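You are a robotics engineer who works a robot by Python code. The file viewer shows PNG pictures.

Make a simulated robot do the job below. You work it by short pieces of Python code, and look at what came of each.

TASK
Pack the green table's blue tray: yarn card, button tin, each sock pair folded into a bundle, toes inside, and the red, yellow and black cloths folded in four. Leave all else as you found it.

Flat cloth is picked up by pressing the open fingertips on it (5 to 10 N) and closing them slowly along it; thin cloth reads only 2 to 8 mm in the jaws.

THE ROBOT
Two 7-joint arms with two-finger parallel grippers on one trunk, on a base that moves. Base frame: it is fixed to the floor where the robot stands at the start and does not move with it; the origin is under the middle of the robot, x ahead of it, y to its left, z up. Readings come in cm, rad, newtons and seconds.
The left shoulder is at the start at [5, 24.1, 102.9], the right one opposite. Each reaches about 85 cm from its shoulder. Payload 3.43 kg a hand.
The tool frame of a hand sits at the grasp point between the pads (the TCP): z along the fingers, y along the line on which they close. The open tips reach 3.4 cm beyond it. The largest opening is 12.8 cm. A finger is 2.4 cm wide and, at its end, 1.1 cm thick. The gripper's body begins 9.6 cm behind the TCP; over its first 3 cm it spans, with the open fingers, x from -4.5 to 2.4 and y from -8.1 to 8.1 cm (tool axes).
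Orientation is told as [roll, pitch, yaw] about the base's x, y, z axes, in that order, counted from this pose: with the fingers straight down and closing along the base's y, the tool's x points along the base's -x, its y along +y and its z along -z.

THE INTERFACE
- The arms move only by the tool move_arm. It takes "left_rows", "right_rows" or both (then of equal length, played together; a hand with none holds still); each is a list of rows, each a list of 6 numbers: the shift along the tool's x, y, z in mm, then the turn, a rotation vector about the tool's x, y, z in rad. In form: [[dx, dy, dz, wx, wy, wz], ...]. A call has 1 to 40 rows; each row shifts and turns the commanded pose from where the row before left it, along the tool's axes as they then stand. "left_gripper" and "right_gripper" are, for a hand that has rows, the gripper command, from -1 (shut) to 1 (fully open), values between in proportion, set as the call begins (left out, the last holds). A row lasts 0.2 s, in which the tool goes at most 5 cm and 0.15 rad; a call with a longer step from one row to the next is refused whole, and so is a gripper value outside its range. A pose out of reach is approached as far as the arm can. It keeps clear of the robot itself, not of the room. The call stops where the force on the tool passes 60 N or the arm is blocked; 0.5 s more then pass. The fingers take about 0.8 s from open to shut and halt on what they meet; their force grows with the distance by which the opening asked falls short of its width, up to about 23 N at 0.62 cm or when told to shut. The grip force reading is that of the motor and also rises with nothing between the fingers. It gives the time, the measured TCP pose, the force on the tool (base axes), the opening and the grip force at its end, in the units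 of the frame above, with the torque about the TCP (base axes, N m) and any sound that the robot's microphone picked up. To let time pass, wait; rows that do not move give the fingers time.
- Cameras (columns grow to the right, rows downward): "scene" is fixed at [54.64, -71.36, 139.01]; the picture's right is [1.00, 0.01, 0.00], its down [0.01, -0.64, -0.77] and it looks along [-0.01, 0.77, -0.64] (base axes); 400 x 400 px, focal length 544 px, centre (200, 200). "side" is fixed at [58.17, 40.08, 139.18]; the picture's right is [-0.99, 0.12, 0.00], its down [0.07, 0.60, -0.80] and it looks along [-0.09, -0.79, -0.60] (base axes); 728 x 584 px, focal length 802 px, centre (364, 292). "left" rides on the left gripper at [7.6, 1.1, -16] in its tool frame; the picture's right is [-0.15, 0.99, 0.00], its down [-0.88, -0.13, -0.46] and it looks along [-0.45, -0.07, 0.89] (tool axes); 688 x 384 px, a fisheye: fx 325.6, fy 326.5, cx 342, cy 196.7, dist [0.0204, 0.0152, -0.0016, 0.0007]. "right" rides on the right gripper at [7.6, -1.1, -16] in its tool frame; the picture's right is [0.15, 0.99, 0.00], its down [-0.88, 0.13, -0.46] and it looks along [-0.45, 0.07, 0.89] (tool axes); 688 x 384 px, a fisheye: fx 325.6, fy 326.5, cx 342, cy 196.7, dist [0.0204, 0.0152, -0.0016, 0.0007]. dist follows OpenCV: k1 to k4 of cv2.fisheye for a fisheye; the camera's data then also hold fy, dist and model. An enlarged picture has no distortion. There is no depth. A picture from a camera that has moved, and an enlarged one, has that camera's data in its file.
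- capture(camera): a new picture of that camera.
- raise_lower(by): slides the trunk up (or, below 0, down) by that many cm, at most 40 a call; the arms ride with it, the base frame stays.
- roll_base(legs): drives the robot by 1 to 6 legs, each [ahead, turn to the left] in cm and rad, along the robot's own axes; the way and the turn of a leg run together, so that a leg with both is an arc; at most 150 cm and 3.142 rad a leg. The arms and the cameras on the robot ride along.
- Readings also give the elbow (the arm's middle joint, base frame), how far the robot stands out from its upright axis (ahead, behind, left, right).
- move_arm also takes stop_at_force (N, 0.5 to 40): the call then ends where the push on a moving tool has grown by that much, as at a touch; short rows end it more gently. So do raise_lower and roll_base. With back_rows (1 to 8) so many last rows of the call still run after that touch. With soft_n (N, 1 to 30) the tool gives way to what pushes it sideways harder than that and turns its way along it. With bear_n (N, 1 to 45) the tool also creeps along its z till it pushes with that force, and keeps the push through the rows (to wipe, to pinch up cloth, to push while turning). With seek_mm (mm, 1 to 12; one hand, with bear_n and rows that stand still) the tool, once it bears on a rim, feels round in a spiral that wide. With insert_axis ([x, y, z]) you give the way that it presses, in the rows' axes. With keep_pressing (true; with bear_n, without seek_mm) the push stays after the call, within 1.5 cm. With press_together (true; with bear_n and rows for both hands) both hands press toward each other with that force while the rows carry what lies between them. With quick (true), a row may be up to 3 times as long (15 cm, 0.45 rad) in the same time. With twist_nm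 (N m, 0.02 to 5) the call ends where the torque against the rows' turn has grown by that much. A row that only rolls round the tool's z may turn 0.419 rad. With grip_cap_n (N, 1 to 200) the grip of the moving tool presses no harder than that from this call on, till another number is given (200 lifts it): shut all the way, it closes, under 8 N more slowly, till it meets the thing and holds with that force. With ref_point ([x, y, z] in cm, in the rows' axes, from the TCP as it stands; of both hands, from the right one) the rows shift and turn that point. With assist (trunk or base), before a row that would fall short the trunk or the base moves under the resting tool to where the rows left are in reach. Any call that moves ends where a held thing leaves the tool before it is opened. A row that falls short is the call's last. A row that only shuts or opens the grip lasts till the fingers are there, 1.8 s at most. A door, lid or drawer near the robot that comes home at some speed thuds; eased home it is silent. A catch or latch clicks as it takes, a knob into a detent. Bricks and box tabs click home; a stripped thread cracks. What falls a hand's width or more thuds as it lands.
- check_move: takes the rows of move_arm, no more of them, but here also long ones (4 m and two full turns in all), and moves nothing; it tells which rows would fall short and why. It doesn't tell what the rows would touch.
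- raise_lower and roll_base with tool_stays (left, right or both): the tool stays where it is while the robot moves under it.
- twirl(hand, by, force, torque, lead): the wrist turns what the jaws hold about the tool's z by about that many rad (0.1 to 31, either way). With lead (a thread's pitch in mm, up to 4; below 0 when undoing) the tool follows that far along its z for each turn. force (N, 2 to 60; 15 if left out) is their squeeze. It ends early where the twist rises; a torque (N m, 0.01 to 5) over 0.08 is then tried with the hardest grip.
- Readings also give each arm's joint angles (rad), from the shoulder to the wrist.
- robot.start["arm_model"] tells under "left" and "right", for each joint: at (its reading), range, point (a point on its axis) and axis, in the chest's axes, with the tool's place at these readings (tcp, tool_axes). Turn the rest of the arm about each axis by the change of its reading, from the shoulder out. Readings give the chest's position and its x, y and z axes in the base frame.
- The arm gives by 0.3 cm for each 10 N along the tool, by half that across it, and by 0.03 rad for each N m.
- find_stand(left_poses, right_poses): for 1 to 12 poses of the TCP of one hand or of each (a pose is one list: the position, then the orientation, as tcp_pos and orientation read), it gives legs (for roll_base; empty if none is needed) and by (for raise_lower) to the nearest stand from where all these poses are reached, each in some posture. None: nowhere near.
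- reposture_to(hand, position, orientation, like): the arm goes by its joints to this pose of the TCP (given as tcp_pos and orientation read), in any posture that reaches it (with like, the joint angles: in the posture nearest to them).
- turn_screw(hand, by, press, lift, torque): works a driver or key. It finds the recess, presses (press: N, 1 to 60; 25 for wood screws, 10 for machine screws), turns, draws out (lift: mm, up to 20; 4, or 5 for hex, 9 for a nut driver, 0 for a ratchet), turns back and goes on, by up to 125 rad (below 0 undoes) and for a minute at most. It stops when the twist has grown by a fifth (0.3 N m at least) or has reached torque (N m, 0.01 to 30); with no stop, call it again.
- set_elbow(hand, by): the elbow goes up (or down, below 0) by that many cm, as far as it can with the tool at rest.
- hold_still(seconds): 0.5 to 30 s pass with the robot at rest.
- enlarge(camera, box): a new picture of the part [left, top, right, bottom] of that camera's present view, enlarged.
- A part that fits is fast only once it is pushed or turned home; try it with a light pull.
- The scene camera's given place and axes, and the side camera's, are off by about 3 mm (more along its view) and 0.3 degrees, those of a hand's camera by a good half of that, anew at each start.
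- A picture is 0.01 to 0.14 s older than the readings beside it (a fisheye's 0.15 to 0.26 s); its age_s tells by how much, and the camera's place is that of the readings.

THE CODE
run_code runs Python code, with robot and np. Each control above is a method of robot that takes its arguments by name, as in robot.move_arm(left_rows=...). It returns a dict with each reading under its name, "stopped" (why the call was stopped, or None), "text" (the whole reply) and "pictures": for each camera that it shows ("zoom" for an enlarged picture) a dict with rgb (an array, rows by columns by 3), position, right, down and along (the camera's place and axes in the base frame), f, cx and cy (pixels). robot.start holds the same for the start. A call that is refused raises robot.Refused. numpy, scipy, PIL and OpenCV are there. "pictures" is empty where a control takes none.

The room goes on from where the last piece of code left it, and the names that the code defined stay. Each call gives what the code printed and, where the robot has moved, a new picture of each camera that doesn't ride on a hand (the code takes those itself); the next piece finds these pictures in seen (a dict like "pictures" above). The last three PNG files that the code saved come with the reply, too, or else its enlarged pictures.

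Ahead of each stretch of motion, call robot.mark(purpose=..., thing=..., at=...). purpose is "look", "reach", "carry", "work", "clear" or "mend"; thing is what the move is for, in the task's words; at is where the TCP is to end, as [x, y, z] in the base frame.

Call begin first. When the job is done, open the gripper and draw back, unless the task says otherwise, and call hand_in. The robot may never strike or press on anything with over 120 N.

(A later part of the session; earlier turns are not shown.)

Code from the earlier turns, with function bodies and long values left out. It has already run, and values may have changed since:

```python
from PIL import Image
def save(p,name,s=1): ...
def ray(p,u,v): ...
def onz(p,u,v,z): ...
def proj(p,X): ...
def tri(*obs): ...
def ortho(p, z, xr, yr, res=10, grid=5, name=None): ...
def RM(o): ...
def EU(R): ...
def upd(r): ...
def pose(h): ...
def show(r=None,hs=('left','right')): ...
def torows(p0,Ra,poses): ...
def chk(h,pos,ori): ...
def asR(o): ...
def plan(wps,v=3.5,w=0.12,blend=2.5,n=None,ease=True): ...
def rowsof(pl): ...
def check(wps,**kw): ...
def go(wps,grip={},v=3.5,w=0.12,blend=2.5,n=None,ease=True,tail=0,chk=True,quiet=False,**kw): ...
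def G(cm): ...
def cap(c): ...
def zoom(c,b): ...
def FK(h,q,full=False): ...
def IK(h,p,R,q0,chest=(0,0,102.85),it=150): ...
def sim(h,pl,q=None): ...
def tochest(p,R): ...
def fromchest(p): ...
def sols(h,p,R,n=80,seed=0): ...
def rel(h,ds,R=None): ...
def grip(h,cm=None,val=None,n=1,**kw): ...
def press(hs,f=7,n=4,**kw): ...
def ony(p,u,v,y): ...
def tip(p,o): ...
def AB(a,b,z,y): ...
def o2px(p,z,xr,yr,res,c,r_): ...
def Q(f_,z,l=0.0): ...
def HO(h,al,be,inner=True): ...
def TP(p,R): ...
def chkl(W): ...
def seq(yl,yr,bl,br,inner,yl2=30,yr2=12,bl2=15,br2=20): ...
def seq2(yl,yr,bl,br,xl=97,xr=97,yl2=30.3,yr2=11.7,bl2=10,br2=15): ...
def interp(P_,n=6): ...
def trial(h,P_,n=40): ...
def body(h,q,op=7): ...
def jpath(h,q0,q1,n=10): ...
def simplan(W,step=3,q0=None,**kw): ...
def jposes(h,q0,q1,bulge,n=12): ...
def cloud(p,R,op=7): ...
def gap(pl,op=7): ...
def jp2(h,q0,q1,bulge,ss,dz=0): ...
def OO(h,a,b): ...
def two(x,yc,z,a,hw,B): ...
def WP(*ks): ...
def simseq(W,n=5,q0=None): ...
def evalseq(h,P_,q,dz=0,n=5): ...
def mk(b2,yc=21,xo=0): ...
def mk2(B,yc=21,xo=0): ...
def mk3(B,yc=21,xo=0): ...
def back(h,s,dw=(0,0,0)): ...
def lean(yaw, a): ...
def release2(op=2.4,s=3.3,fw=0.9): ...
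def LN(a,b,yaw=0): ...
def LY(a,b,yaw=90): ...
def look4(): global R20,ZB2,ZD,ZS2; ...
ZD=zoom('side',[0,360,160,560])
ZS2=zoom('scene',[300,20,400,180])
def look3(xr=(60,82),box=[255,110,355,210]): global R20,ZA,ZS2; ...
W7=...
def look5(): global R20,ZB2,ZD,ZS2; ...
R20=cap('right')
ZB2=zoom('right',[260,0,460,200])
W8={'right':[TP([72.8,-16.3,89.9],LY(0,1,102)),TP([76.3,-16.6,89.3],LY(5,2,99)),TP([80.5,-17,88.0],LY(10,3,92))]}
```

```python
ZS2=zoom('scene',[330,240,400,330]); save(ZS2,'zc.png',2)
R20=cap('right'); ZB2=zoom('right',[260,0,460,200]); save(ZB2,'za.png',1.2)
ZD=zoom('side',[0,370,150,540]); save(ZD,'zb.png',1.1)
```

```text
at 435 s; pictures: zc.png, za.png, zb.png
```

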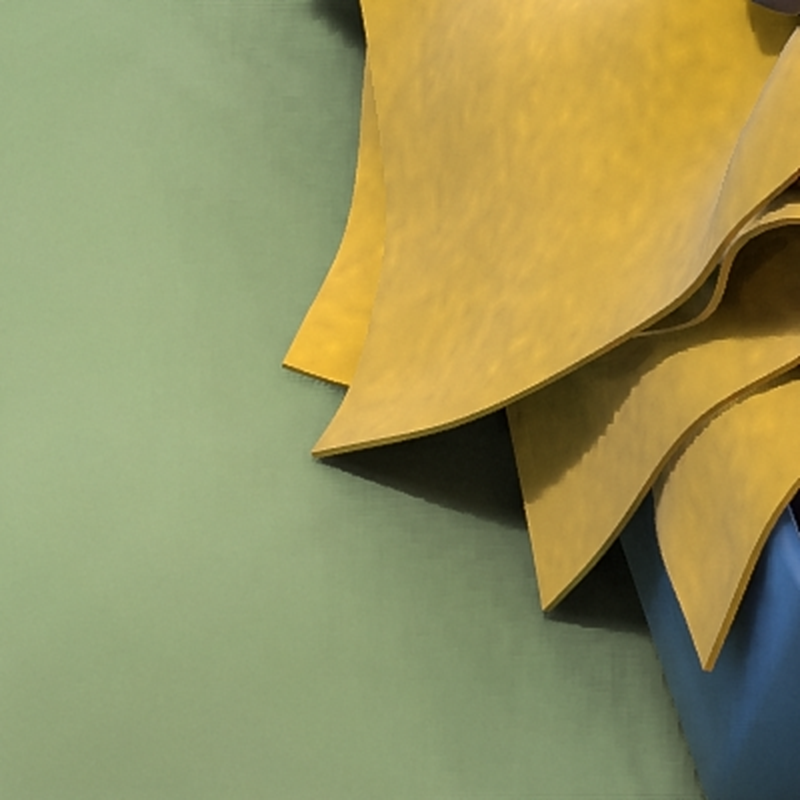

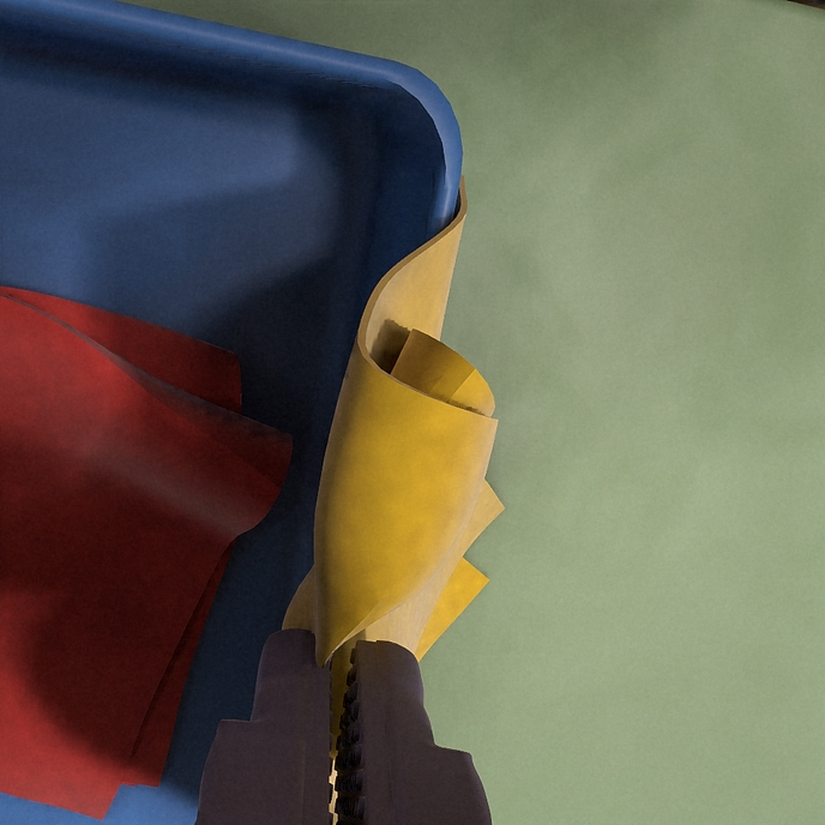

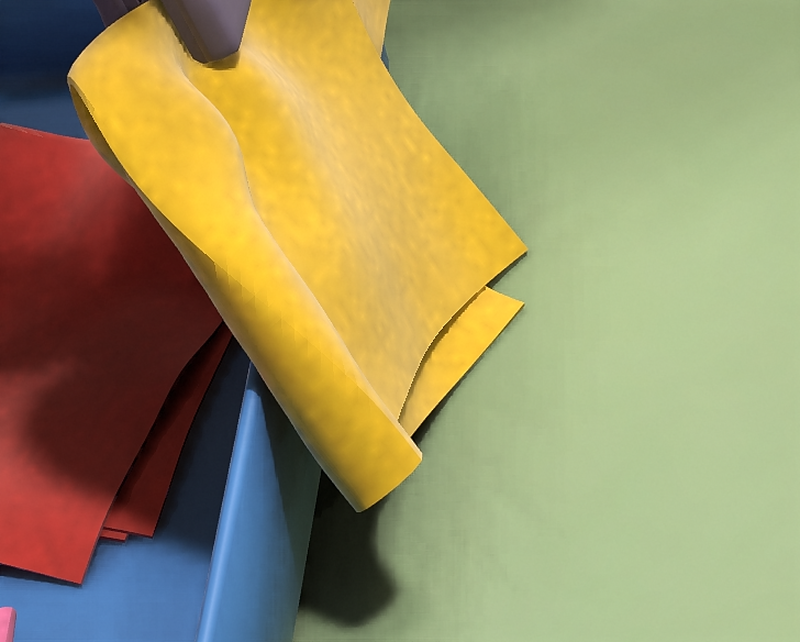

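```python
W9={'right':[TP([84,-17.2,85.8],LY(12,3,89)),TP([88,-17.6,83.4],LY(9,2,86)),TP([91.5,-17.8,82.1],LY(1,1,84))]}
print(check(W9,v=1.5,w=0.06,blend=0.8))
robot.mark(purpose='carry',thing='yellow cloth',at=[float(x) for x in W9['right'][-1][0]])
go(W9,v=1.5,w=0.06,blend=0.8)
def look6(z=79.2):
    global R20,ZB2,ZD
    R20=cap('right'); ZB2=zoom('right',[260,20,560,300]); save(ZB2,'za.png',1.3); ZD=zoom('side',[0,360,160,560]); save(ZD,'zb.png',1.0)
    ortho(R20,z,(76,104),(-28,0),res=25,grid=2,name='o1.png')
look6()
```

```text
11 rows: every row is in reach
t 437.4 stopped None base [29.7, 9.64, 0.011] chest [29.74, 9.26, 102.42] out [69.0, 28.0, 59.0, 42.0]
  right [91.54, -17.84, 85.59] [0.021, -0.019, 1.468] F [1.0, 1.8, -1.1] open 0.34 gf 23.0 q [1.726, 0.468, -1.665, 0.817, 1.714, -1.658, -1.114] elb [63.2, -26.8, 106.6]
at 437 s; pictures: scene, side, za.png, zb.png, o1.png
```

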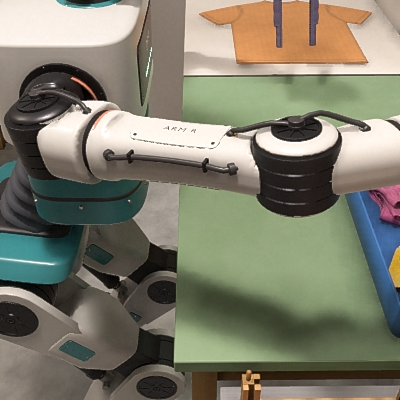

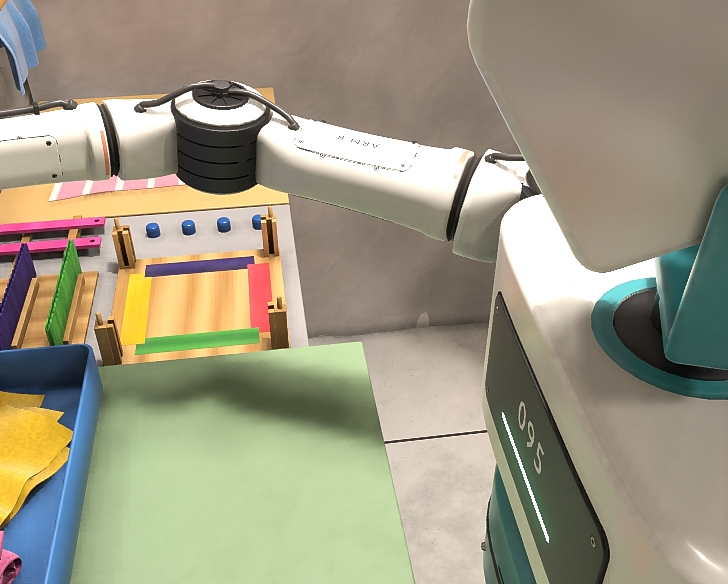

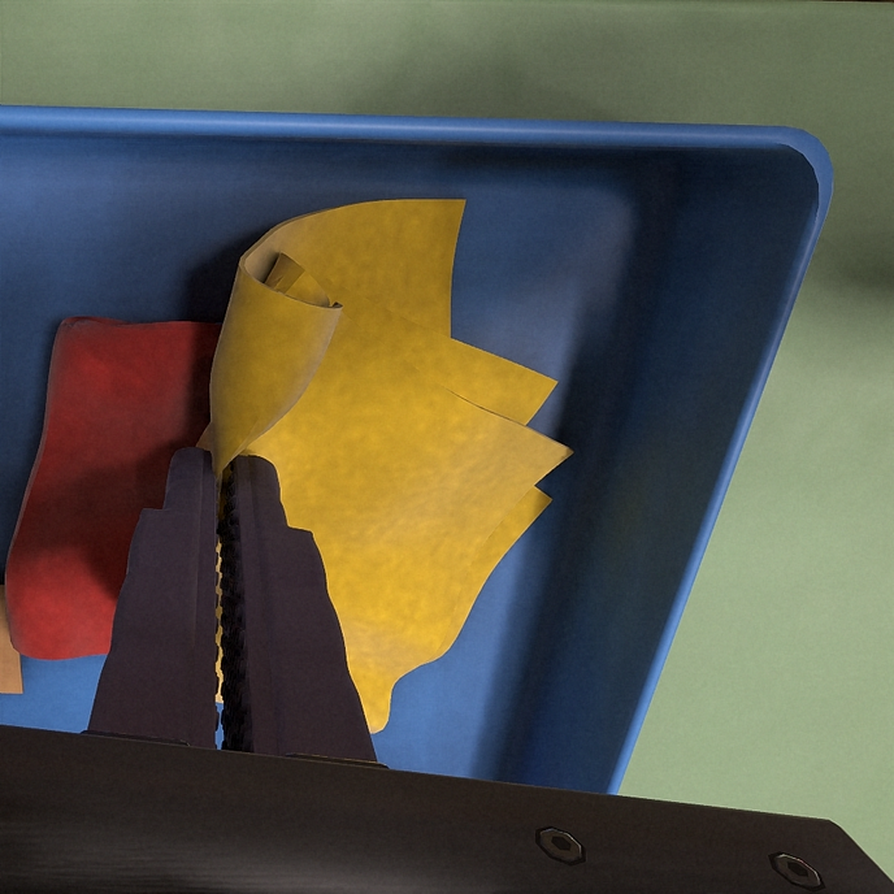

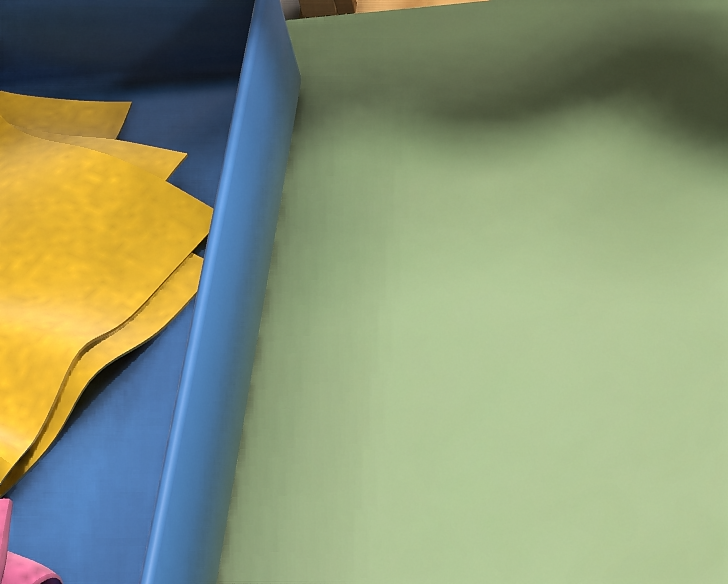

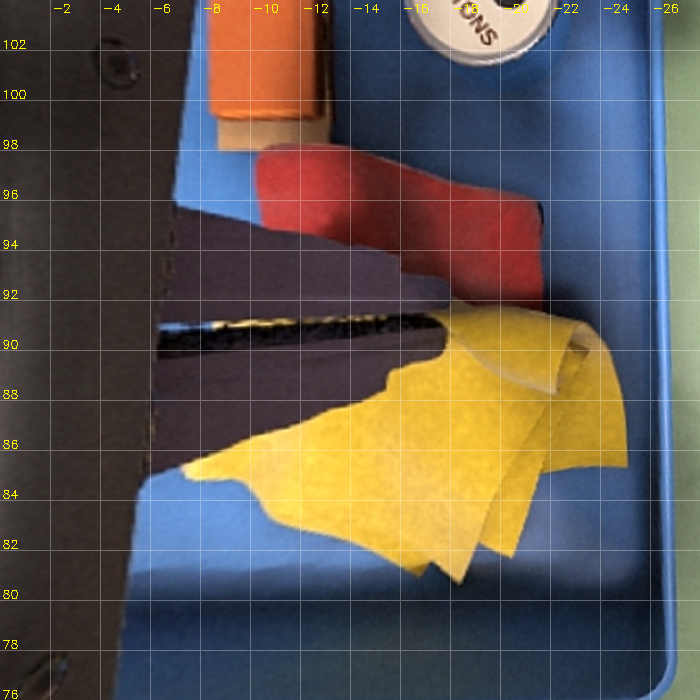

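```python
W7={'right':[TP([87.5,-17.8,86.5],LY(0,0,86)),TP([84,-17.3,92],LY(0,0,88)),TP([82.5,-15,96.3],LY(0,0,90))]}
print(check(W7,v=2.0,w=0.1,blend=1.5))
robot.mark(purpose='mend',thing='yellow cloth',at=[float(x) for x in W7['right'][-1][0]])
go(W7,v=2.0,w=0.1,blend=1.5)
look6(78.8); save(R20,'r.png',1.6)
```

```text
11 rows: every row is in reach
t 439.9 stopped None base [29.7, 9.64, 0.011] chest [29.74, 9.27, 102.5] out [59.0, 28.0, 59.0, 47.0]
  right [82.47, -14.96, 99.66] [-0.002, 0.002, 1.564] F [-3.0, 0.8, -3.7] open 0.34 gf 23.1 q [2.032, 0.62, -1.656, 1.248, 1.871, -1.862, -0.901] elb [58.8, -31.0, 114.1]
at 441 s; pictures: scene, side, zb.png, o1.png, r.png
```

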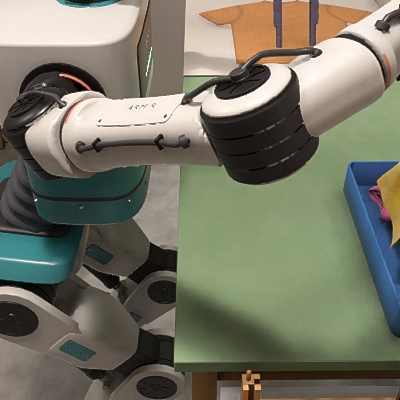

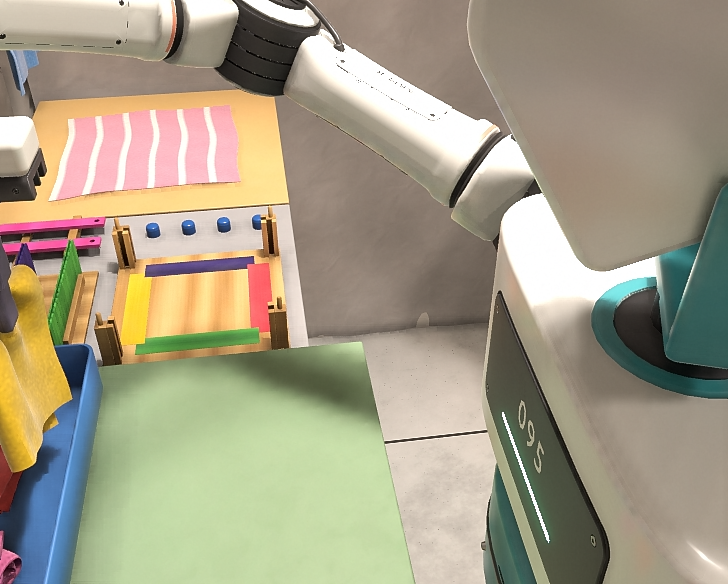

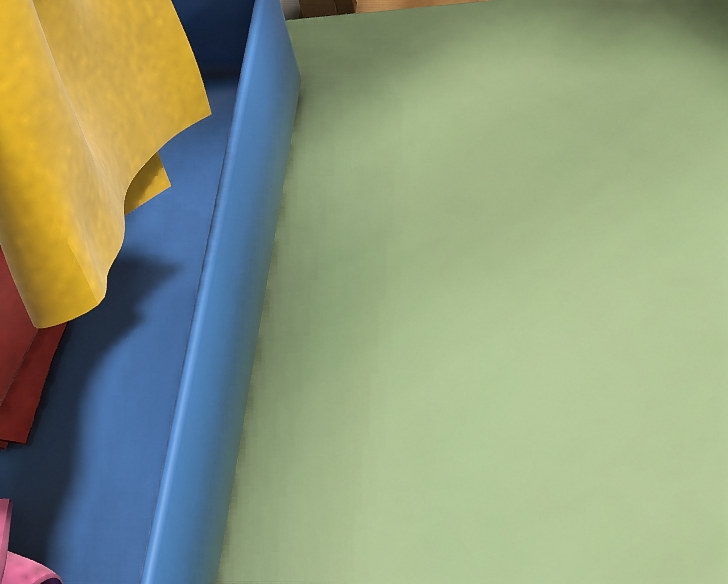

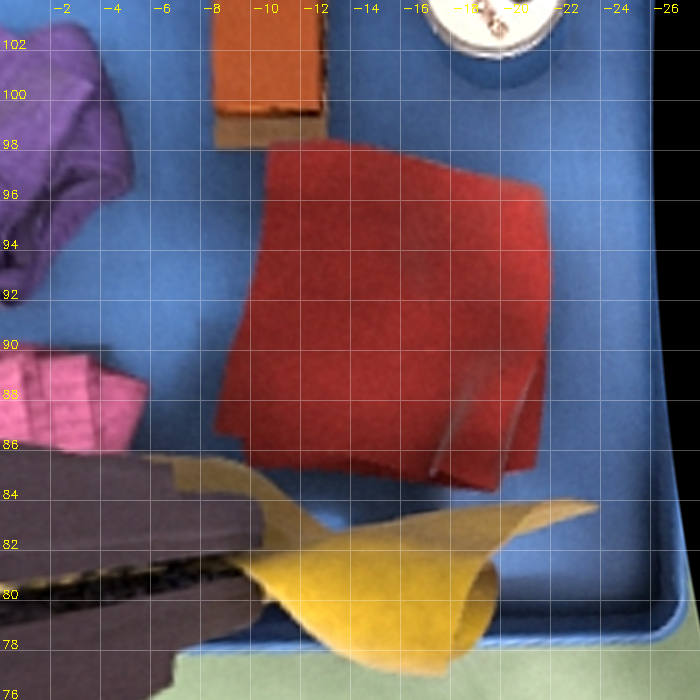

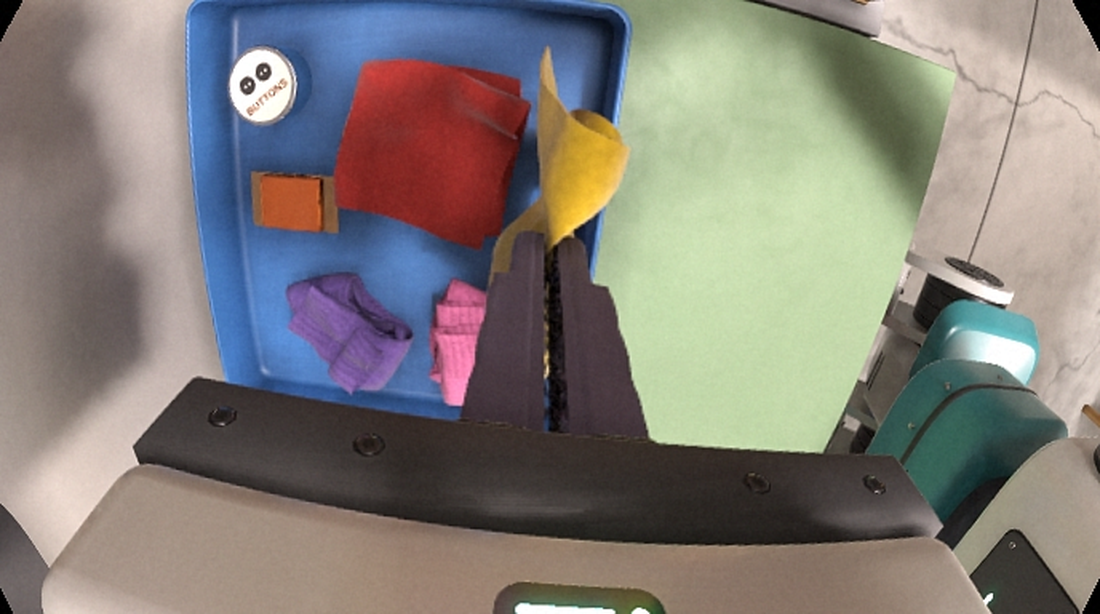

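```python
show()
S0=cap('scene'); S1=cap('side'); R20=cap('right')
save(S0,'a.png',2); save(S1,'b.png',1.3); save(R20,'c.png',1.3)
```

```text
t 439.9 stopped None base [29.7, 9.64, 0.011] chest [29.74, 9.27, 102.5] out [59.0, 28.0, 59.0, 47.0]
  left [72.81, 43.29, 92.17] [0.072, -0.382, -1.597] F [-1.0, 0.1, 0.4] open 6.02 gf 0.1 q [1.721, 1.283, -1.386, 1.719, 1.983, -1.653, -1.07] elb [44.9, 62.69, 104.5]
  right [82.47, -14.96, 99.66] [-0.002, 0.002, 1.564] F [-3.0, 0.8, -3.7] open 0.34 gf 23.1 q [2.032, 0.62, -1.656, 1.248, 1.871, -1.862, -0.901] elb [58.8, -31.0, 114.1]
at 441 s; pictures: a.png, b.png, c.png
```

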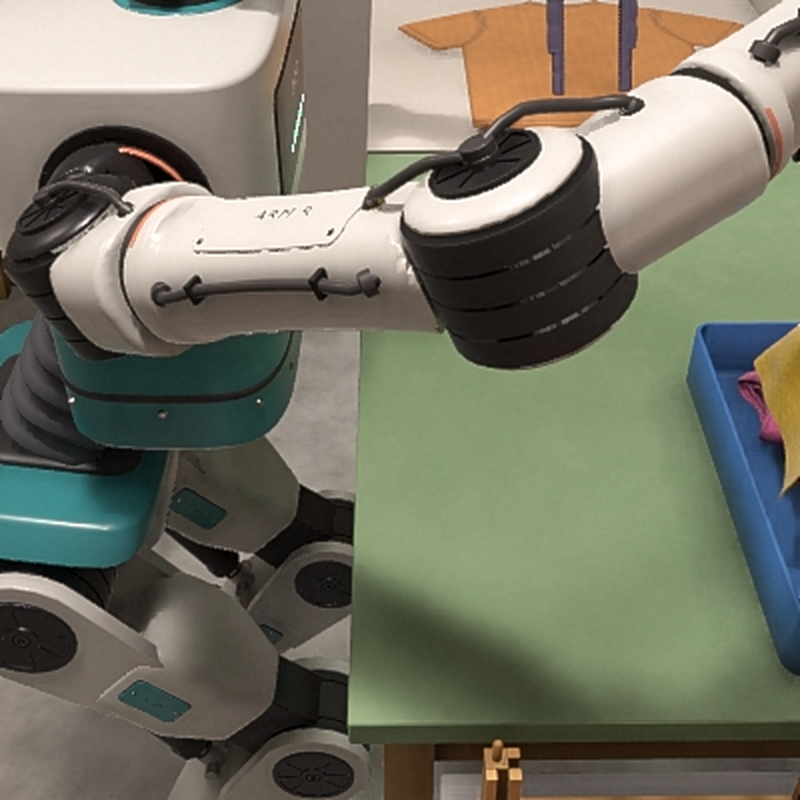

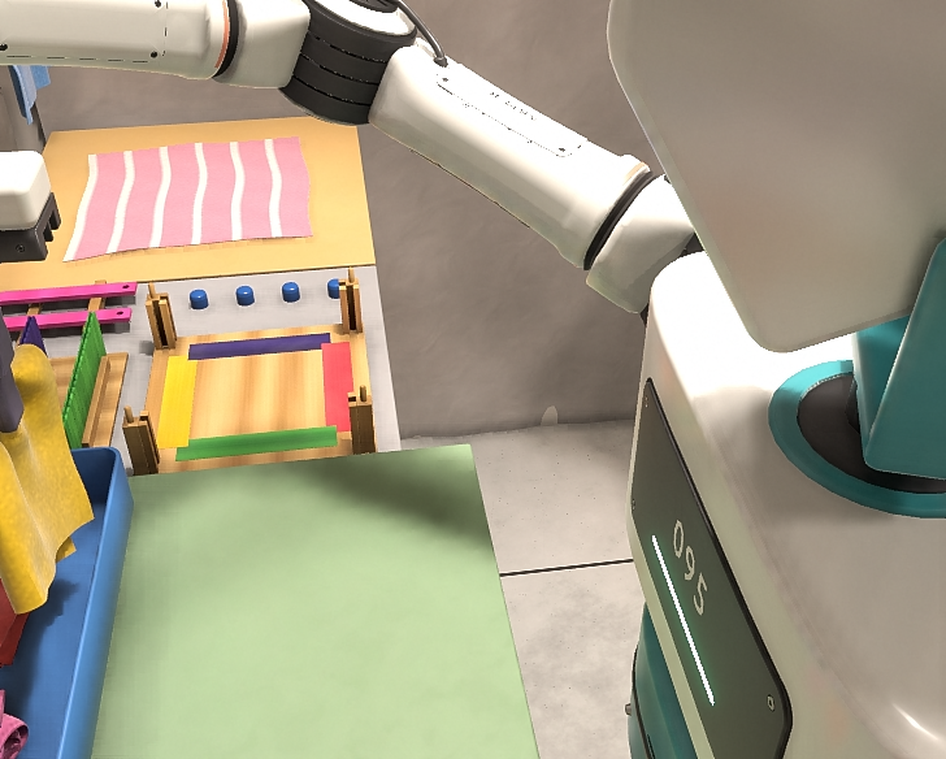

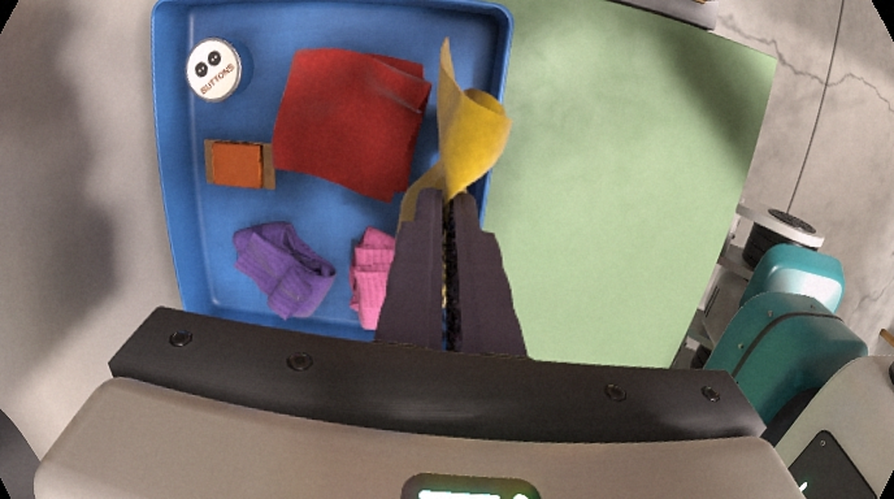

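```python
for (x0,y0) in [(65,-2),(66,8),(69,17)]:
    print('---',x0,y0)
    W={'right':[TP([74,(y0-15)/2,96.5],LY(0,0,90)),TP([x0,y0,92],LY(0,0,90)),TP([x0,y0,78.6],LY(0,0,90))],
       'left':[TP([x0,y0+20,88],OO('left',-90,40)),TP([x0,y0+10,86],OO('left',-90,52)),TP([x0,y0-1,82],OO('left',-90,55))]}
    simseq(W)
```

```text
--- 65 -2
right True tcp [74.  -8.5 99.9] q [ 2.09  0.66 -1.6   1.63  2.   -1.83 -0.55] marg 0.15 el [ 57. -32. 115.] wr [ 74.  -9. 123.]
right True tcp [65.  -2.  95.4] q [ 2.08  0.62 -1.58  1.99  2.07 -1.66 -0.18] marg 0.18 el [ 58. -31. 115.] wr [ 65.  -2. 119.]
right True tcp [65. -2. 82.] q [ 1.86  0.63 -1.77  2.14  1.76 -1.42 -0.1 ] marg 0.35 el [ 60. -31. 110.] wr [ 65.  -2. 106.]
left True tcp [65.  20.2 90.6] q [ 1.62  1.12 -1.4   2.21  2.06 -1.11 -0.54] marg 0.31 el [ 50.  61. 104.] wr [ 65.  35. 109.]
left True tcp [65.  10.7 88.1] q [ 1.49  0.94 -1.47  2.22  1.89 -0.77 -0.43] marg 0.29 el [ 54.  57. 101.] wr [ 65.  29. 103.]
left True tcp [65.  -0.2 84. ] q [ 1.44  0.58 -1.61  2.09  1.51 -0.57 -0.11] marg 0.29 el [61. 49. 99.] wr [65. 19. 97.]
--- 66 8
right True tcp [74.  -3.5 99.9] q [ 2.08  0.53 -1.59  1.58  2.02 -1.8  -0.47] marg 0.15 el [ 59. -29. 116.] wr [ 74.  -4. 123.]
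right True tcp [66.   8.  95.4] q [ 2.07  0.29 -1.58  1.76  2.06 -1.61 -0.09] marg 0.21 el [ 62. -22. 117.] wr [ 66.   8. 119.]
right True tcp [66.  8. 82.] q [ 1.87  0.29 -1.77  1.9   1.81 -1.37 -0.  ] marg 0.40 el [ 64. -22. 111.] wr [ 66.   8. 106.]
left True tcp [66.  30.2 90.6] q [ 1.61  1.36 -1.4   2.09  2.21 -1.28 -0.88] marg 0.35 el [ 43.  63. 103.] wr [ 66.  45. 109.]
left True tcp [66.  20.7 88.1] q [ 1.47  1.23 -1.46  2.17  2.19 -0.92 -0.85] marg 0.34 el [ 46.  62. 102.] wr [ 66.  39. 103.]
left True tcp [66.   9.8 84. ] q [ 1.43  0.91 -1.59  2.17  1.88 -0.62 -0.57] marg 0.32 el [ 55.  57. 100.] wr [66. 29. 97.]
--- 69 17
right True tcp [74.   1.  99.9] q [ 2.07  0.41 -1.58  1.51  2.03 -1.77 -0.41] marg 0.15 el [ 61. -25. 117.] wr [ 74.   1. 123.]
right True tcp [69.  17.  95.4] q [ 2.04 -0.01 -1.59  1.39  2.03 -1.63 -0.16] marg 0.23 el [ 63. -12. 116.] wr [ 69.  17. 119.]
right True tcp [69. 17. 82.] q [ 1.84 -0.01 -1.77  1.53  1.85 -1.39 -0.08] marg 0.38 el [ 65. -12. 110.] wr [ 69.  17. 106.]
left True tcp [69.  39.2 90.6] q [ 1.6   1.42 -1.4   1.81  2.26 -1.47 -1.15] marg 0.35 el [ 41.  64. 103.] wr [ 69.  54. 109.]
left True tcp [69.  29.7 88.1] q [ 1.47  1.35 -1.46  1.95  2.37 -1.13 -1.16] marg 0.50 el [ 43.  63. 102.] wr [ 69.  48. 103.]
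left True tcp [69.  18.8 84. ] q [ 1.4   1.13 -1.54  2.05  2.21 -0.81 -1.  ] marg 0.46 el [ 49.  61. 100.] wr [69. 38. 97.]
at 441 s; pictures: none, as the robot has not moved
```

```python
x0,y0=67.,14.
W={'right':[TP([73.5,-6,96.6],LY(0,0,90)),TP([x0,y0,92.5],LY(0,0,90))],
   'left':[TP([70,38,88],OO('left',-88,35)),TP([x0,y0+16,86],OO('left',-90,50))]}
pl=plan(W,v=2.2,w=0.09); print(gap(pl).round(1))
simplan(W,v=2.2,w=0.09)
robot.mark(purpose='mend',thing='yellow cloth',at=[x0,y0,95.9])
go(W,grip={'left':-1},v=2.2,w=0.09,tail=3)
L20=cap('left'); save(L20,'a.png',1.4)
R20=cap('right'); save(R20,'b.png',1.4)
ZS2=zoom('scene',[220,60,330,170]); save(ZS2,'c.png',1.8)
```

```text
[53.  51.8 50.2 48.7 47.1 45.5 43.6 41.4 39.1 36.4 33.7 30.9 28.2 25.4 22.7 20.  18.1 17.3]
right 18 rows
   0 True tcp [ 81.97 -14.47  99.68] q [ 2.03  0.62 -1.65  1.27  1.88 -1.86 -0.88] minz 96.3 maxx 90.1 el [ 59. -31. 114.] wr [ 82. -14. 123.]
   3 True tcp [ 77.92 -10.41  99.83] q [ 2.06  0.63 -1.62  1.47  1.94 -1.84 -0.69] minz 96.4 maxx 86.0 el [ 58. -31. 115.] wr [ 78. -10. 123.]
   6 True tcp [73.71 -5.75 99.84] q [ 2.08  0.6  -1.6   1.62  2.01 -1.81 -0.49] minz 96.4 maxx 81.8 el [ 58. -30. 116.] wr [ 74.  -6. 123.]
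   9 True tcp [71.53  0.06 98.76] q [ 2.08  0.47 -1.59  1.65  2.04 -1.74 -0.35] minz 95.4 maxx 79.6 el [ 60. -27. 116.] wr [ 72.   0. 122.]
  12 True tcp [69.6   6.01 97.54] q [ 2.07  0.32 -1.58  1.64  2.06 -1.68 -0.22] minz 94.1 maxx 77.7 el [ 61. -23. 117.] wr [ 70.   6. 121.]
  15 True tcp [67.67 11.96 96.32] q [ 2.07  0.16 -1.58  1.58  2.06 -1.63 -0.13] minz 92.9 maxx 75.8 el [ 62. -17. 117.] wr [ 68.  12. 120.]
  17 True tcp [67.  14.  95.9] q [ 2.07  0.1  -1.58  1.55  2.06 -1.61 -0.1 ] minz 92.5 maxx 75.1 el [ 62. -16. 117.] wr [ 67.  14. 119.]
left 18 rows
   0 True tcp [72.65 43.11 92.1 ] q [ 1.72  1.29 -1.39  1.73  1.99 -1.65 -1.07] minz 88.7 maxx 80.2 el [ 45.  63. 104.] wr [ 71.  52. 114.]
   3 True tcp [71.34 41.6  91.47] q [ 1.68  1.34 -1.39  1.77  2.08 -1.58 -1.09] minz 88.3 maxx 79.1 el [ 43.  63. 104.] wr [ 70.  53. 112.]
   6 True tcp [69.95 39.87 90.78] q [ 1.63  1.39 -1.39  1.81  2.17 -1.5  -1.11] minz 87.8 maxx 77.8 el [ 42.  64. 103.] wr [ 69.  53. 110.]
   9 True tcp [69.02 37.73 90.01] q [ 1.59  1.42 -1.41  1.87  2.24 -1.41 -1.12] minz 87.3 maxx 77.0 el [ 41.  64. 103.] wr [ 69.  53. 108.]
  12 True tcp [68.16 35.55 89.23] q [ 1.55  1.43 -1.43  1.92  2.29 -1.32 -1.14] minz 86.7 maxx 76.2 el [ 41.  64. 103.] wr [ 68.  52. 106.]
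  15 True tcp [67.3  33.36 88.46] q [ 1.51  1.45 -1.45  1.97  2.35 -1.23 -1.17] minz 86.2 maxx 75.4 el [ 40.  64. 102.] wr [ 67.  51. 104.]
  17 True tcp [67.   32.61 88.19] q [ 1.49  1.45 -1.46  1.98  2.37 -1.2  -1.19] minz 86.0 maxx 75.1 el [ 40.  64. 102.] wr [ 67.  51. 103.]
t 444.9 stopped None base [29.7, 9.64, 0.011] chest [29.74, 9.26, 102.48] out [44.0, 28.0, 61.0, 30.0]
  right [66.98, 13.88, 96.01] [0.004, -0.007, 1.573] F [-0.6, 0.0, -1.5] open 0.34 gf 22.8 q [2.068, 0.103, -1.583, 1.555, 2.068, -1.611, -0.105] elb [62.2, -15.9, 117.3]
  left [67.03, 32.6, 88.13] [0.0, -0.869, -1.569] F [-1.3, 0.9, 2.2] open 0.0 gf 18.3 q [1.457, 1.449, -1.419, 1.984, 2.358, -1.203, -1.178] elb [40.1, 64.0, 102.1]
at 445 s; pictures: scene, side, a.png, b.png, c.png
```

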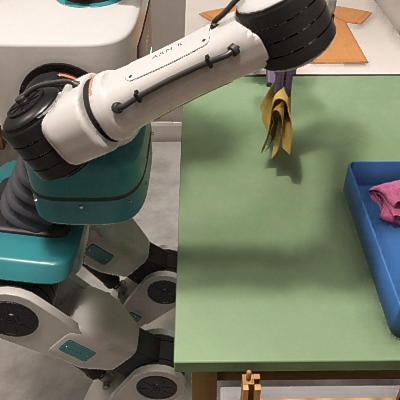

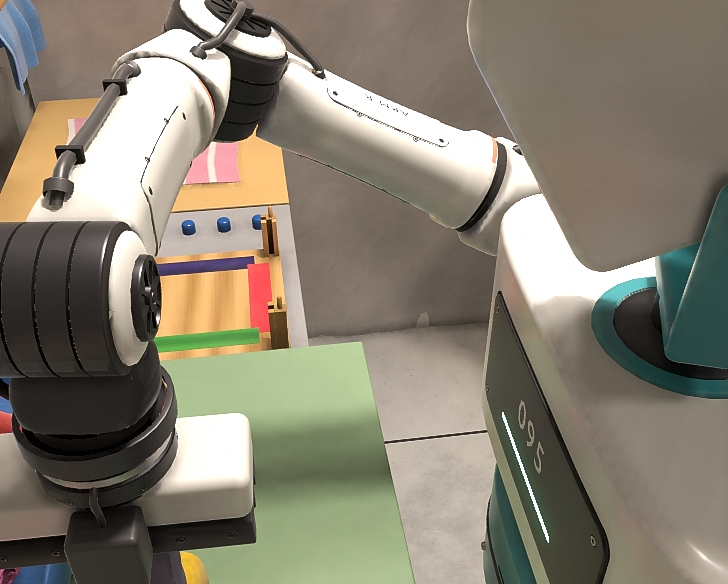

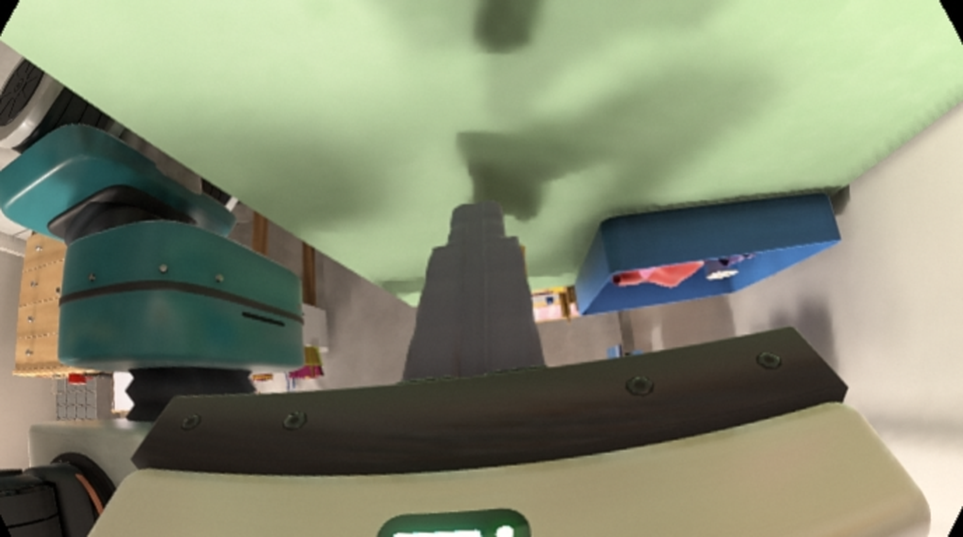

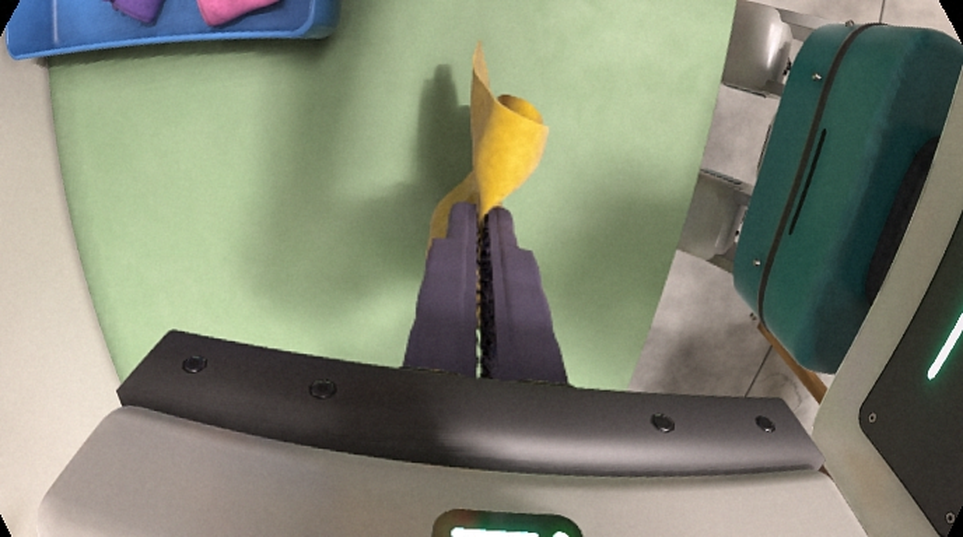

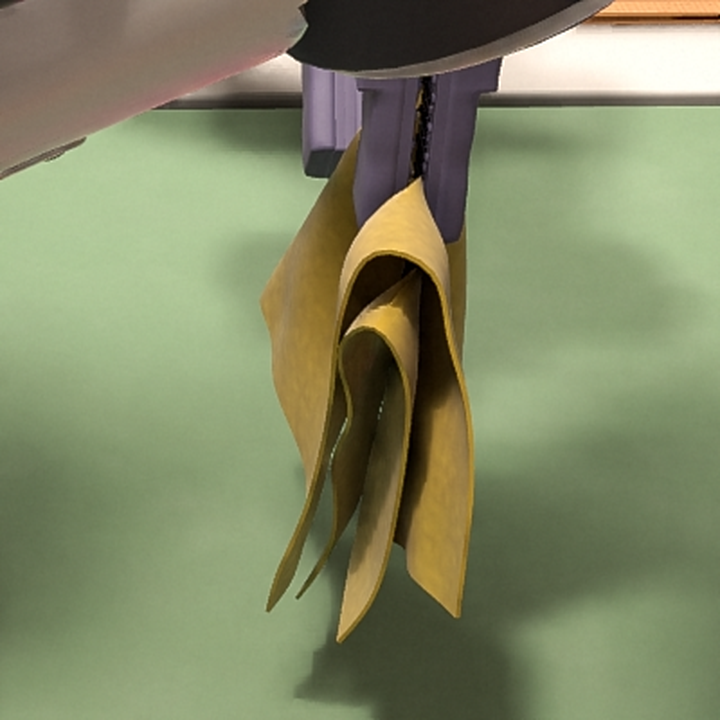

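```python
robot.mark(purpose='look',thing='yellow cloth',at=[67,32.6,88.1])
grip('left',cm=10,n=3)
L20=cap('left'); ZA=zoom('left',[270,120,420,270])
Image.fromarray(np.asarray(ZA['rgb']).astype(np.uint8)[::-1,::-1]).resize((900,900),Image.LANCZOS).save('a.png')
print(ZA['rgb'].shape)
```

```text
t 446.7 stopped None base [29.7, 9.64, 0.011] chest [29.74, 9.26, 102.48] out [44.0, 28.0, 61.0, 30.0]
  left [67.03, 32.61, 88.13] [0.0, -0.869, -1.569] F [-1.4, 0.9, 2.0] open 9.96 gf 0.0 q [1.456, 1.449, -1.419, 1.984, 2.358, -1.203, -1.178] elb [40.1, 64.0, 102.1]
(688, 688, 3)
at 447 s; pictures: scene, side, a.png
```

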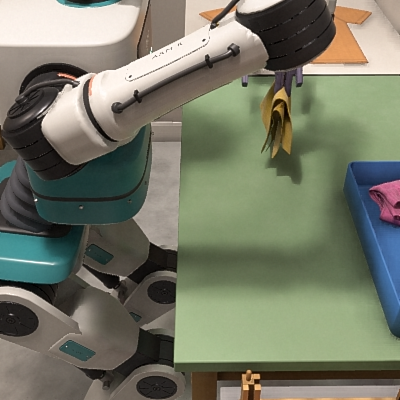

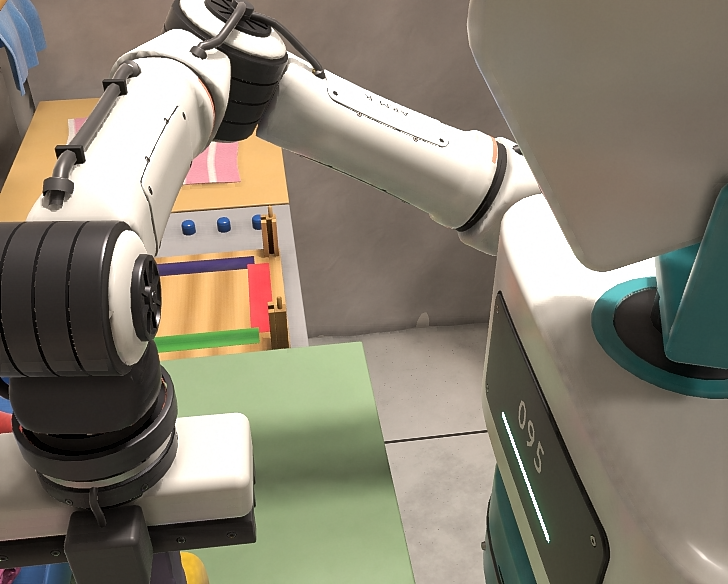

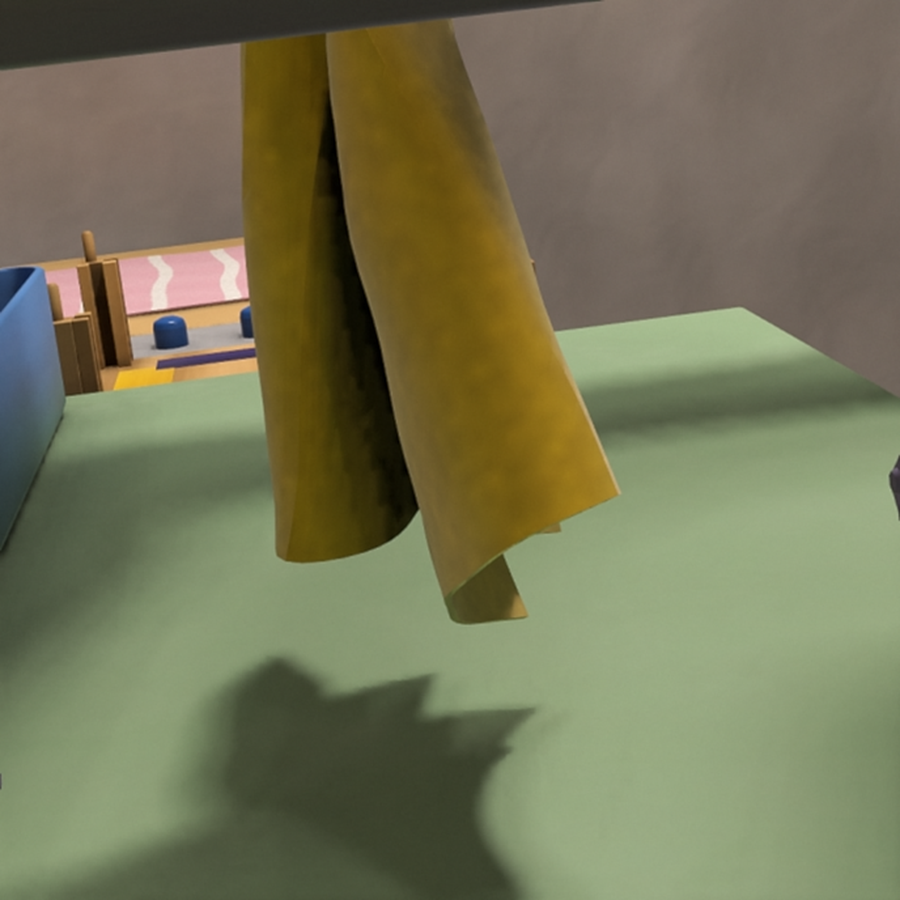

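```python
ZS2=zoom('scene',[220,60,330,170])
print(ZS2['rgb'].shape)
def fl(u,v): return (688-u*688/900,688-v*688/900)
print('tubeA',tri((ZA,*fl(620,493)),(ZS2,262/1.8,302/1.8)))
for nm,(u,v) in {'A tube corner':(620,493),'A low':(447,598),'A c':(527,615),'B tube':(285,558),'B in':(415,510),'notch':(385,380),'notch2':(350,250)}.items():
    print(nm,[ony(ZA,*fl(u,v),y).round(1) for y in (22,20,18,16,14,10)])
for nm,(u,v) in {'outA':(268,610),'inA':(298,597),'inB':(339,641),'outB':(460,616)}.items():
    print(nm,[onz(ZS2,u/1.8,v/1.8,z).round(1) for z in (81,82,83,84,85,86)])
```

```text
(400, 400, 3)
tubeA (array([64.8 , 23.25, 85.17]), [0.61, 0.61])
A tube corner [array([64. , 22. , 84.8]), array([63.7, 20. , 84.3]), array([63.4, 18. , 83.7]), array([63.1, 16. , 83.1]), array([62.8, 14. , 82.6]), array([62.3, 10. , 81.5])]
A low [array([66.8, 22. , 83.5]), array([66.8, 20. , 82.9]), array([66.7, 18. , 82.2]), array([66.6, 16. , 81.6]), array([66.5, 14. , 80.9]), array([66.3, 10. , 79.6])]
A c [array([65.6, 22. , 83.1]), array([65.5, 20. , 82.4]), array([65.3, 18. , 81.7]), array([65.1, 16. , 81. ]), array([64.9, 14. , 80.3]), array([64.6, 10. , 79. ])]
B tube [array([69.2, 22. , 84.5]), array([69.3, 20. , 83.9]), array([69.4, 18. , 83.4]), array([69.5, 16. , 82.8]), array([69.6, 14. , 82.2]), array([69.7, 10. , 81. ])]
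B in [array([67.2, 22. , 85. ]), array([67.1, 20. , 84.4]), array([67. , 18. , 83.9]), array([67. , 16. , 83.4]), array([66.9, 14. , 82.8]), array([66.8, 10. , 81.7])]
notch [array([67.4, 22. , 87.1]), array([67.3, 20. , 86.7]), array([67.3, 18. , 86.3]), array([67.2, 16. , 85.9]), array([67.2, 14. , 85.5]), array([67.1, 10. , 84.7])]
notch2 [array([67.6, 22. , 89.1]), array([67.6, 20. , 88.8]), array([67.6, 18. , 88.6]), array([67.6, 16. , 88.3]), array([67.5, 14. , 88. ]), array([67.5, 10. , 87.5])]
outA [array([65.1, 12.9, 81. ]), array([64.9, 11.5, 82. ]), array([64.8, 10. , 83. ]), array([64.6,  8.6, 84. ]), array([64.4,  7.1, 85. ]), array([64.2,  5.7, 86. ])]
inA [array([66. , 13.6, 81. ]), array([65.8, 12.1, 82. ]), array([65.6, 10.7, 83. ]), array([65.4,  9.2, 84. ]), array([65.2,  7.7, 85. ]), array([65. ,  6.3, 86. ])]
inB [array([67. , 11.4, 81. ]), array([66.8, 10. , 82. ]), array([66.6,  8.6, 83. ]), array([66.4,  7.1, 84. ]), array([66.1,  5.7, 85. ]), array([65.9,  4.3, 86. ])]
outB [array([70.6, 12.7, 81. ]), array([70.3, 11.2, 82. ]), array([70. ,  9.8, 83. ]), array([69.7,  8.3, 84. ]), array([69.5,  6.9, 85. ]), array([69.2,  5.4, 86. ])]
at 447 s; pictures: 833_zoom.png
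```

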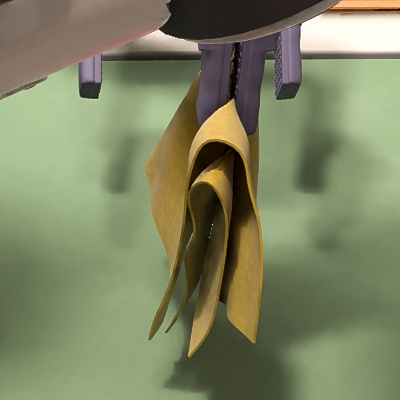

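```python
Rl=OO('left',-90,60)
W={'left':[TP([68.2,27,84.8],OO('left',-90,57)),TP([68.5,23.5,83.9],Rl),TP([68.3,20.8,83.6],Rl),TP([66.9,18.7,83.4],Rl),TP([66.9,13.5,83.1],Rl)]}
simplan(W,v=1.1,w=0.05,blend=0.8)
robot.mark(purpose='mend',thing='yellow cloth',at=[66.9,16.4,84.8])
go(W,grip={'left':-1},v=1.1,w=0.05,blend=0.8,tail=2)
ZS2=zoom('scene',[220,60,330,170]); save(ZS2,'c.png',2)
ZA=zoom('left',[240,100,460,290])
Image.fromarray(np.asarray(ZA['rgb']).astype(np.uint8)[::-1,::-1]).save('a.png')
```

```text
left 18 rows
   0 True tcp [67.16 32.32 87.97] q [ 1.45  1.44 -1.42  1.98  2.37 -1.19 -1.19] minz 85.8 maxx 75.2 el [ 40.  64. 102.] wr [ 67.  51. 103.]
   3 True tcp [68.13 29.88 86.71] q [ 1.38  1.4  -1.45  1.96  2.45 -1.08 -1.29] minz 84.8 maxx 76.2 el [ 42.  64. 101.] wr [ 68.  50. 100.]
   6 True tcp [68.44 26.82 85.73] q [ 1.34  1.34 -1.47  1.98  2.46 -0.98 -1.31] minz 84.0 maxx 76.5 el [ 43.  63. 101.] wr [68. 47. 98.]
   9 True tcp [68.16 23.66 85.29] q [ 1.34  1.29 -1.49  2.03  2.42 -0.89 -1.24] minz 83.6 maxx 76.3 el [ 45.  63. 100.] wr [68. 44. 97.]
  12 True tcp [66.91 20.8  85.05] q [ 1.35  1.25 -1.51  2.1   2.35 -0.8  -1.16] minz 83.4 maxx 75.0 el [ 46.  62. 100.] wr [67. 41. 97.]
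  15 True tcp [66.9  17.56 84.86] q [ 1.37  1.17 -1.54  2.13  2.28 -0.72 -1.05] minz 83.2 maxx 75.0 el [ 48.  61. 100.] wr [67. 38. 97.]
  17 True tcp [66.9  16.45 84.8 ] q [ 1.37  1.14 -1.55  2.13  2.25 -0.7  -1.01] minz 83.1 maxx 75.0 el [ 49.  61. 100.] wr [67. 37. 97.]
t 450.8 stopped None base [29.7, 9.64, 0.011] chest [29.74, 9.26, 102.4] out [44.0, 28.0, 58.0, 30.0]
  left [66.83, 16.43, 84.84] [-0.005, -1.051, -1.571] F [-0.3, 0.4, 1.8] open 0.0 gf 18.0 q [1.377, 1.136, -1.553, 2.129, 2.26, -0.7, -1.025] elb [49.0, 60.8, 99.6]
at 451 s; pictures: scene, side, c.png, a.png
```

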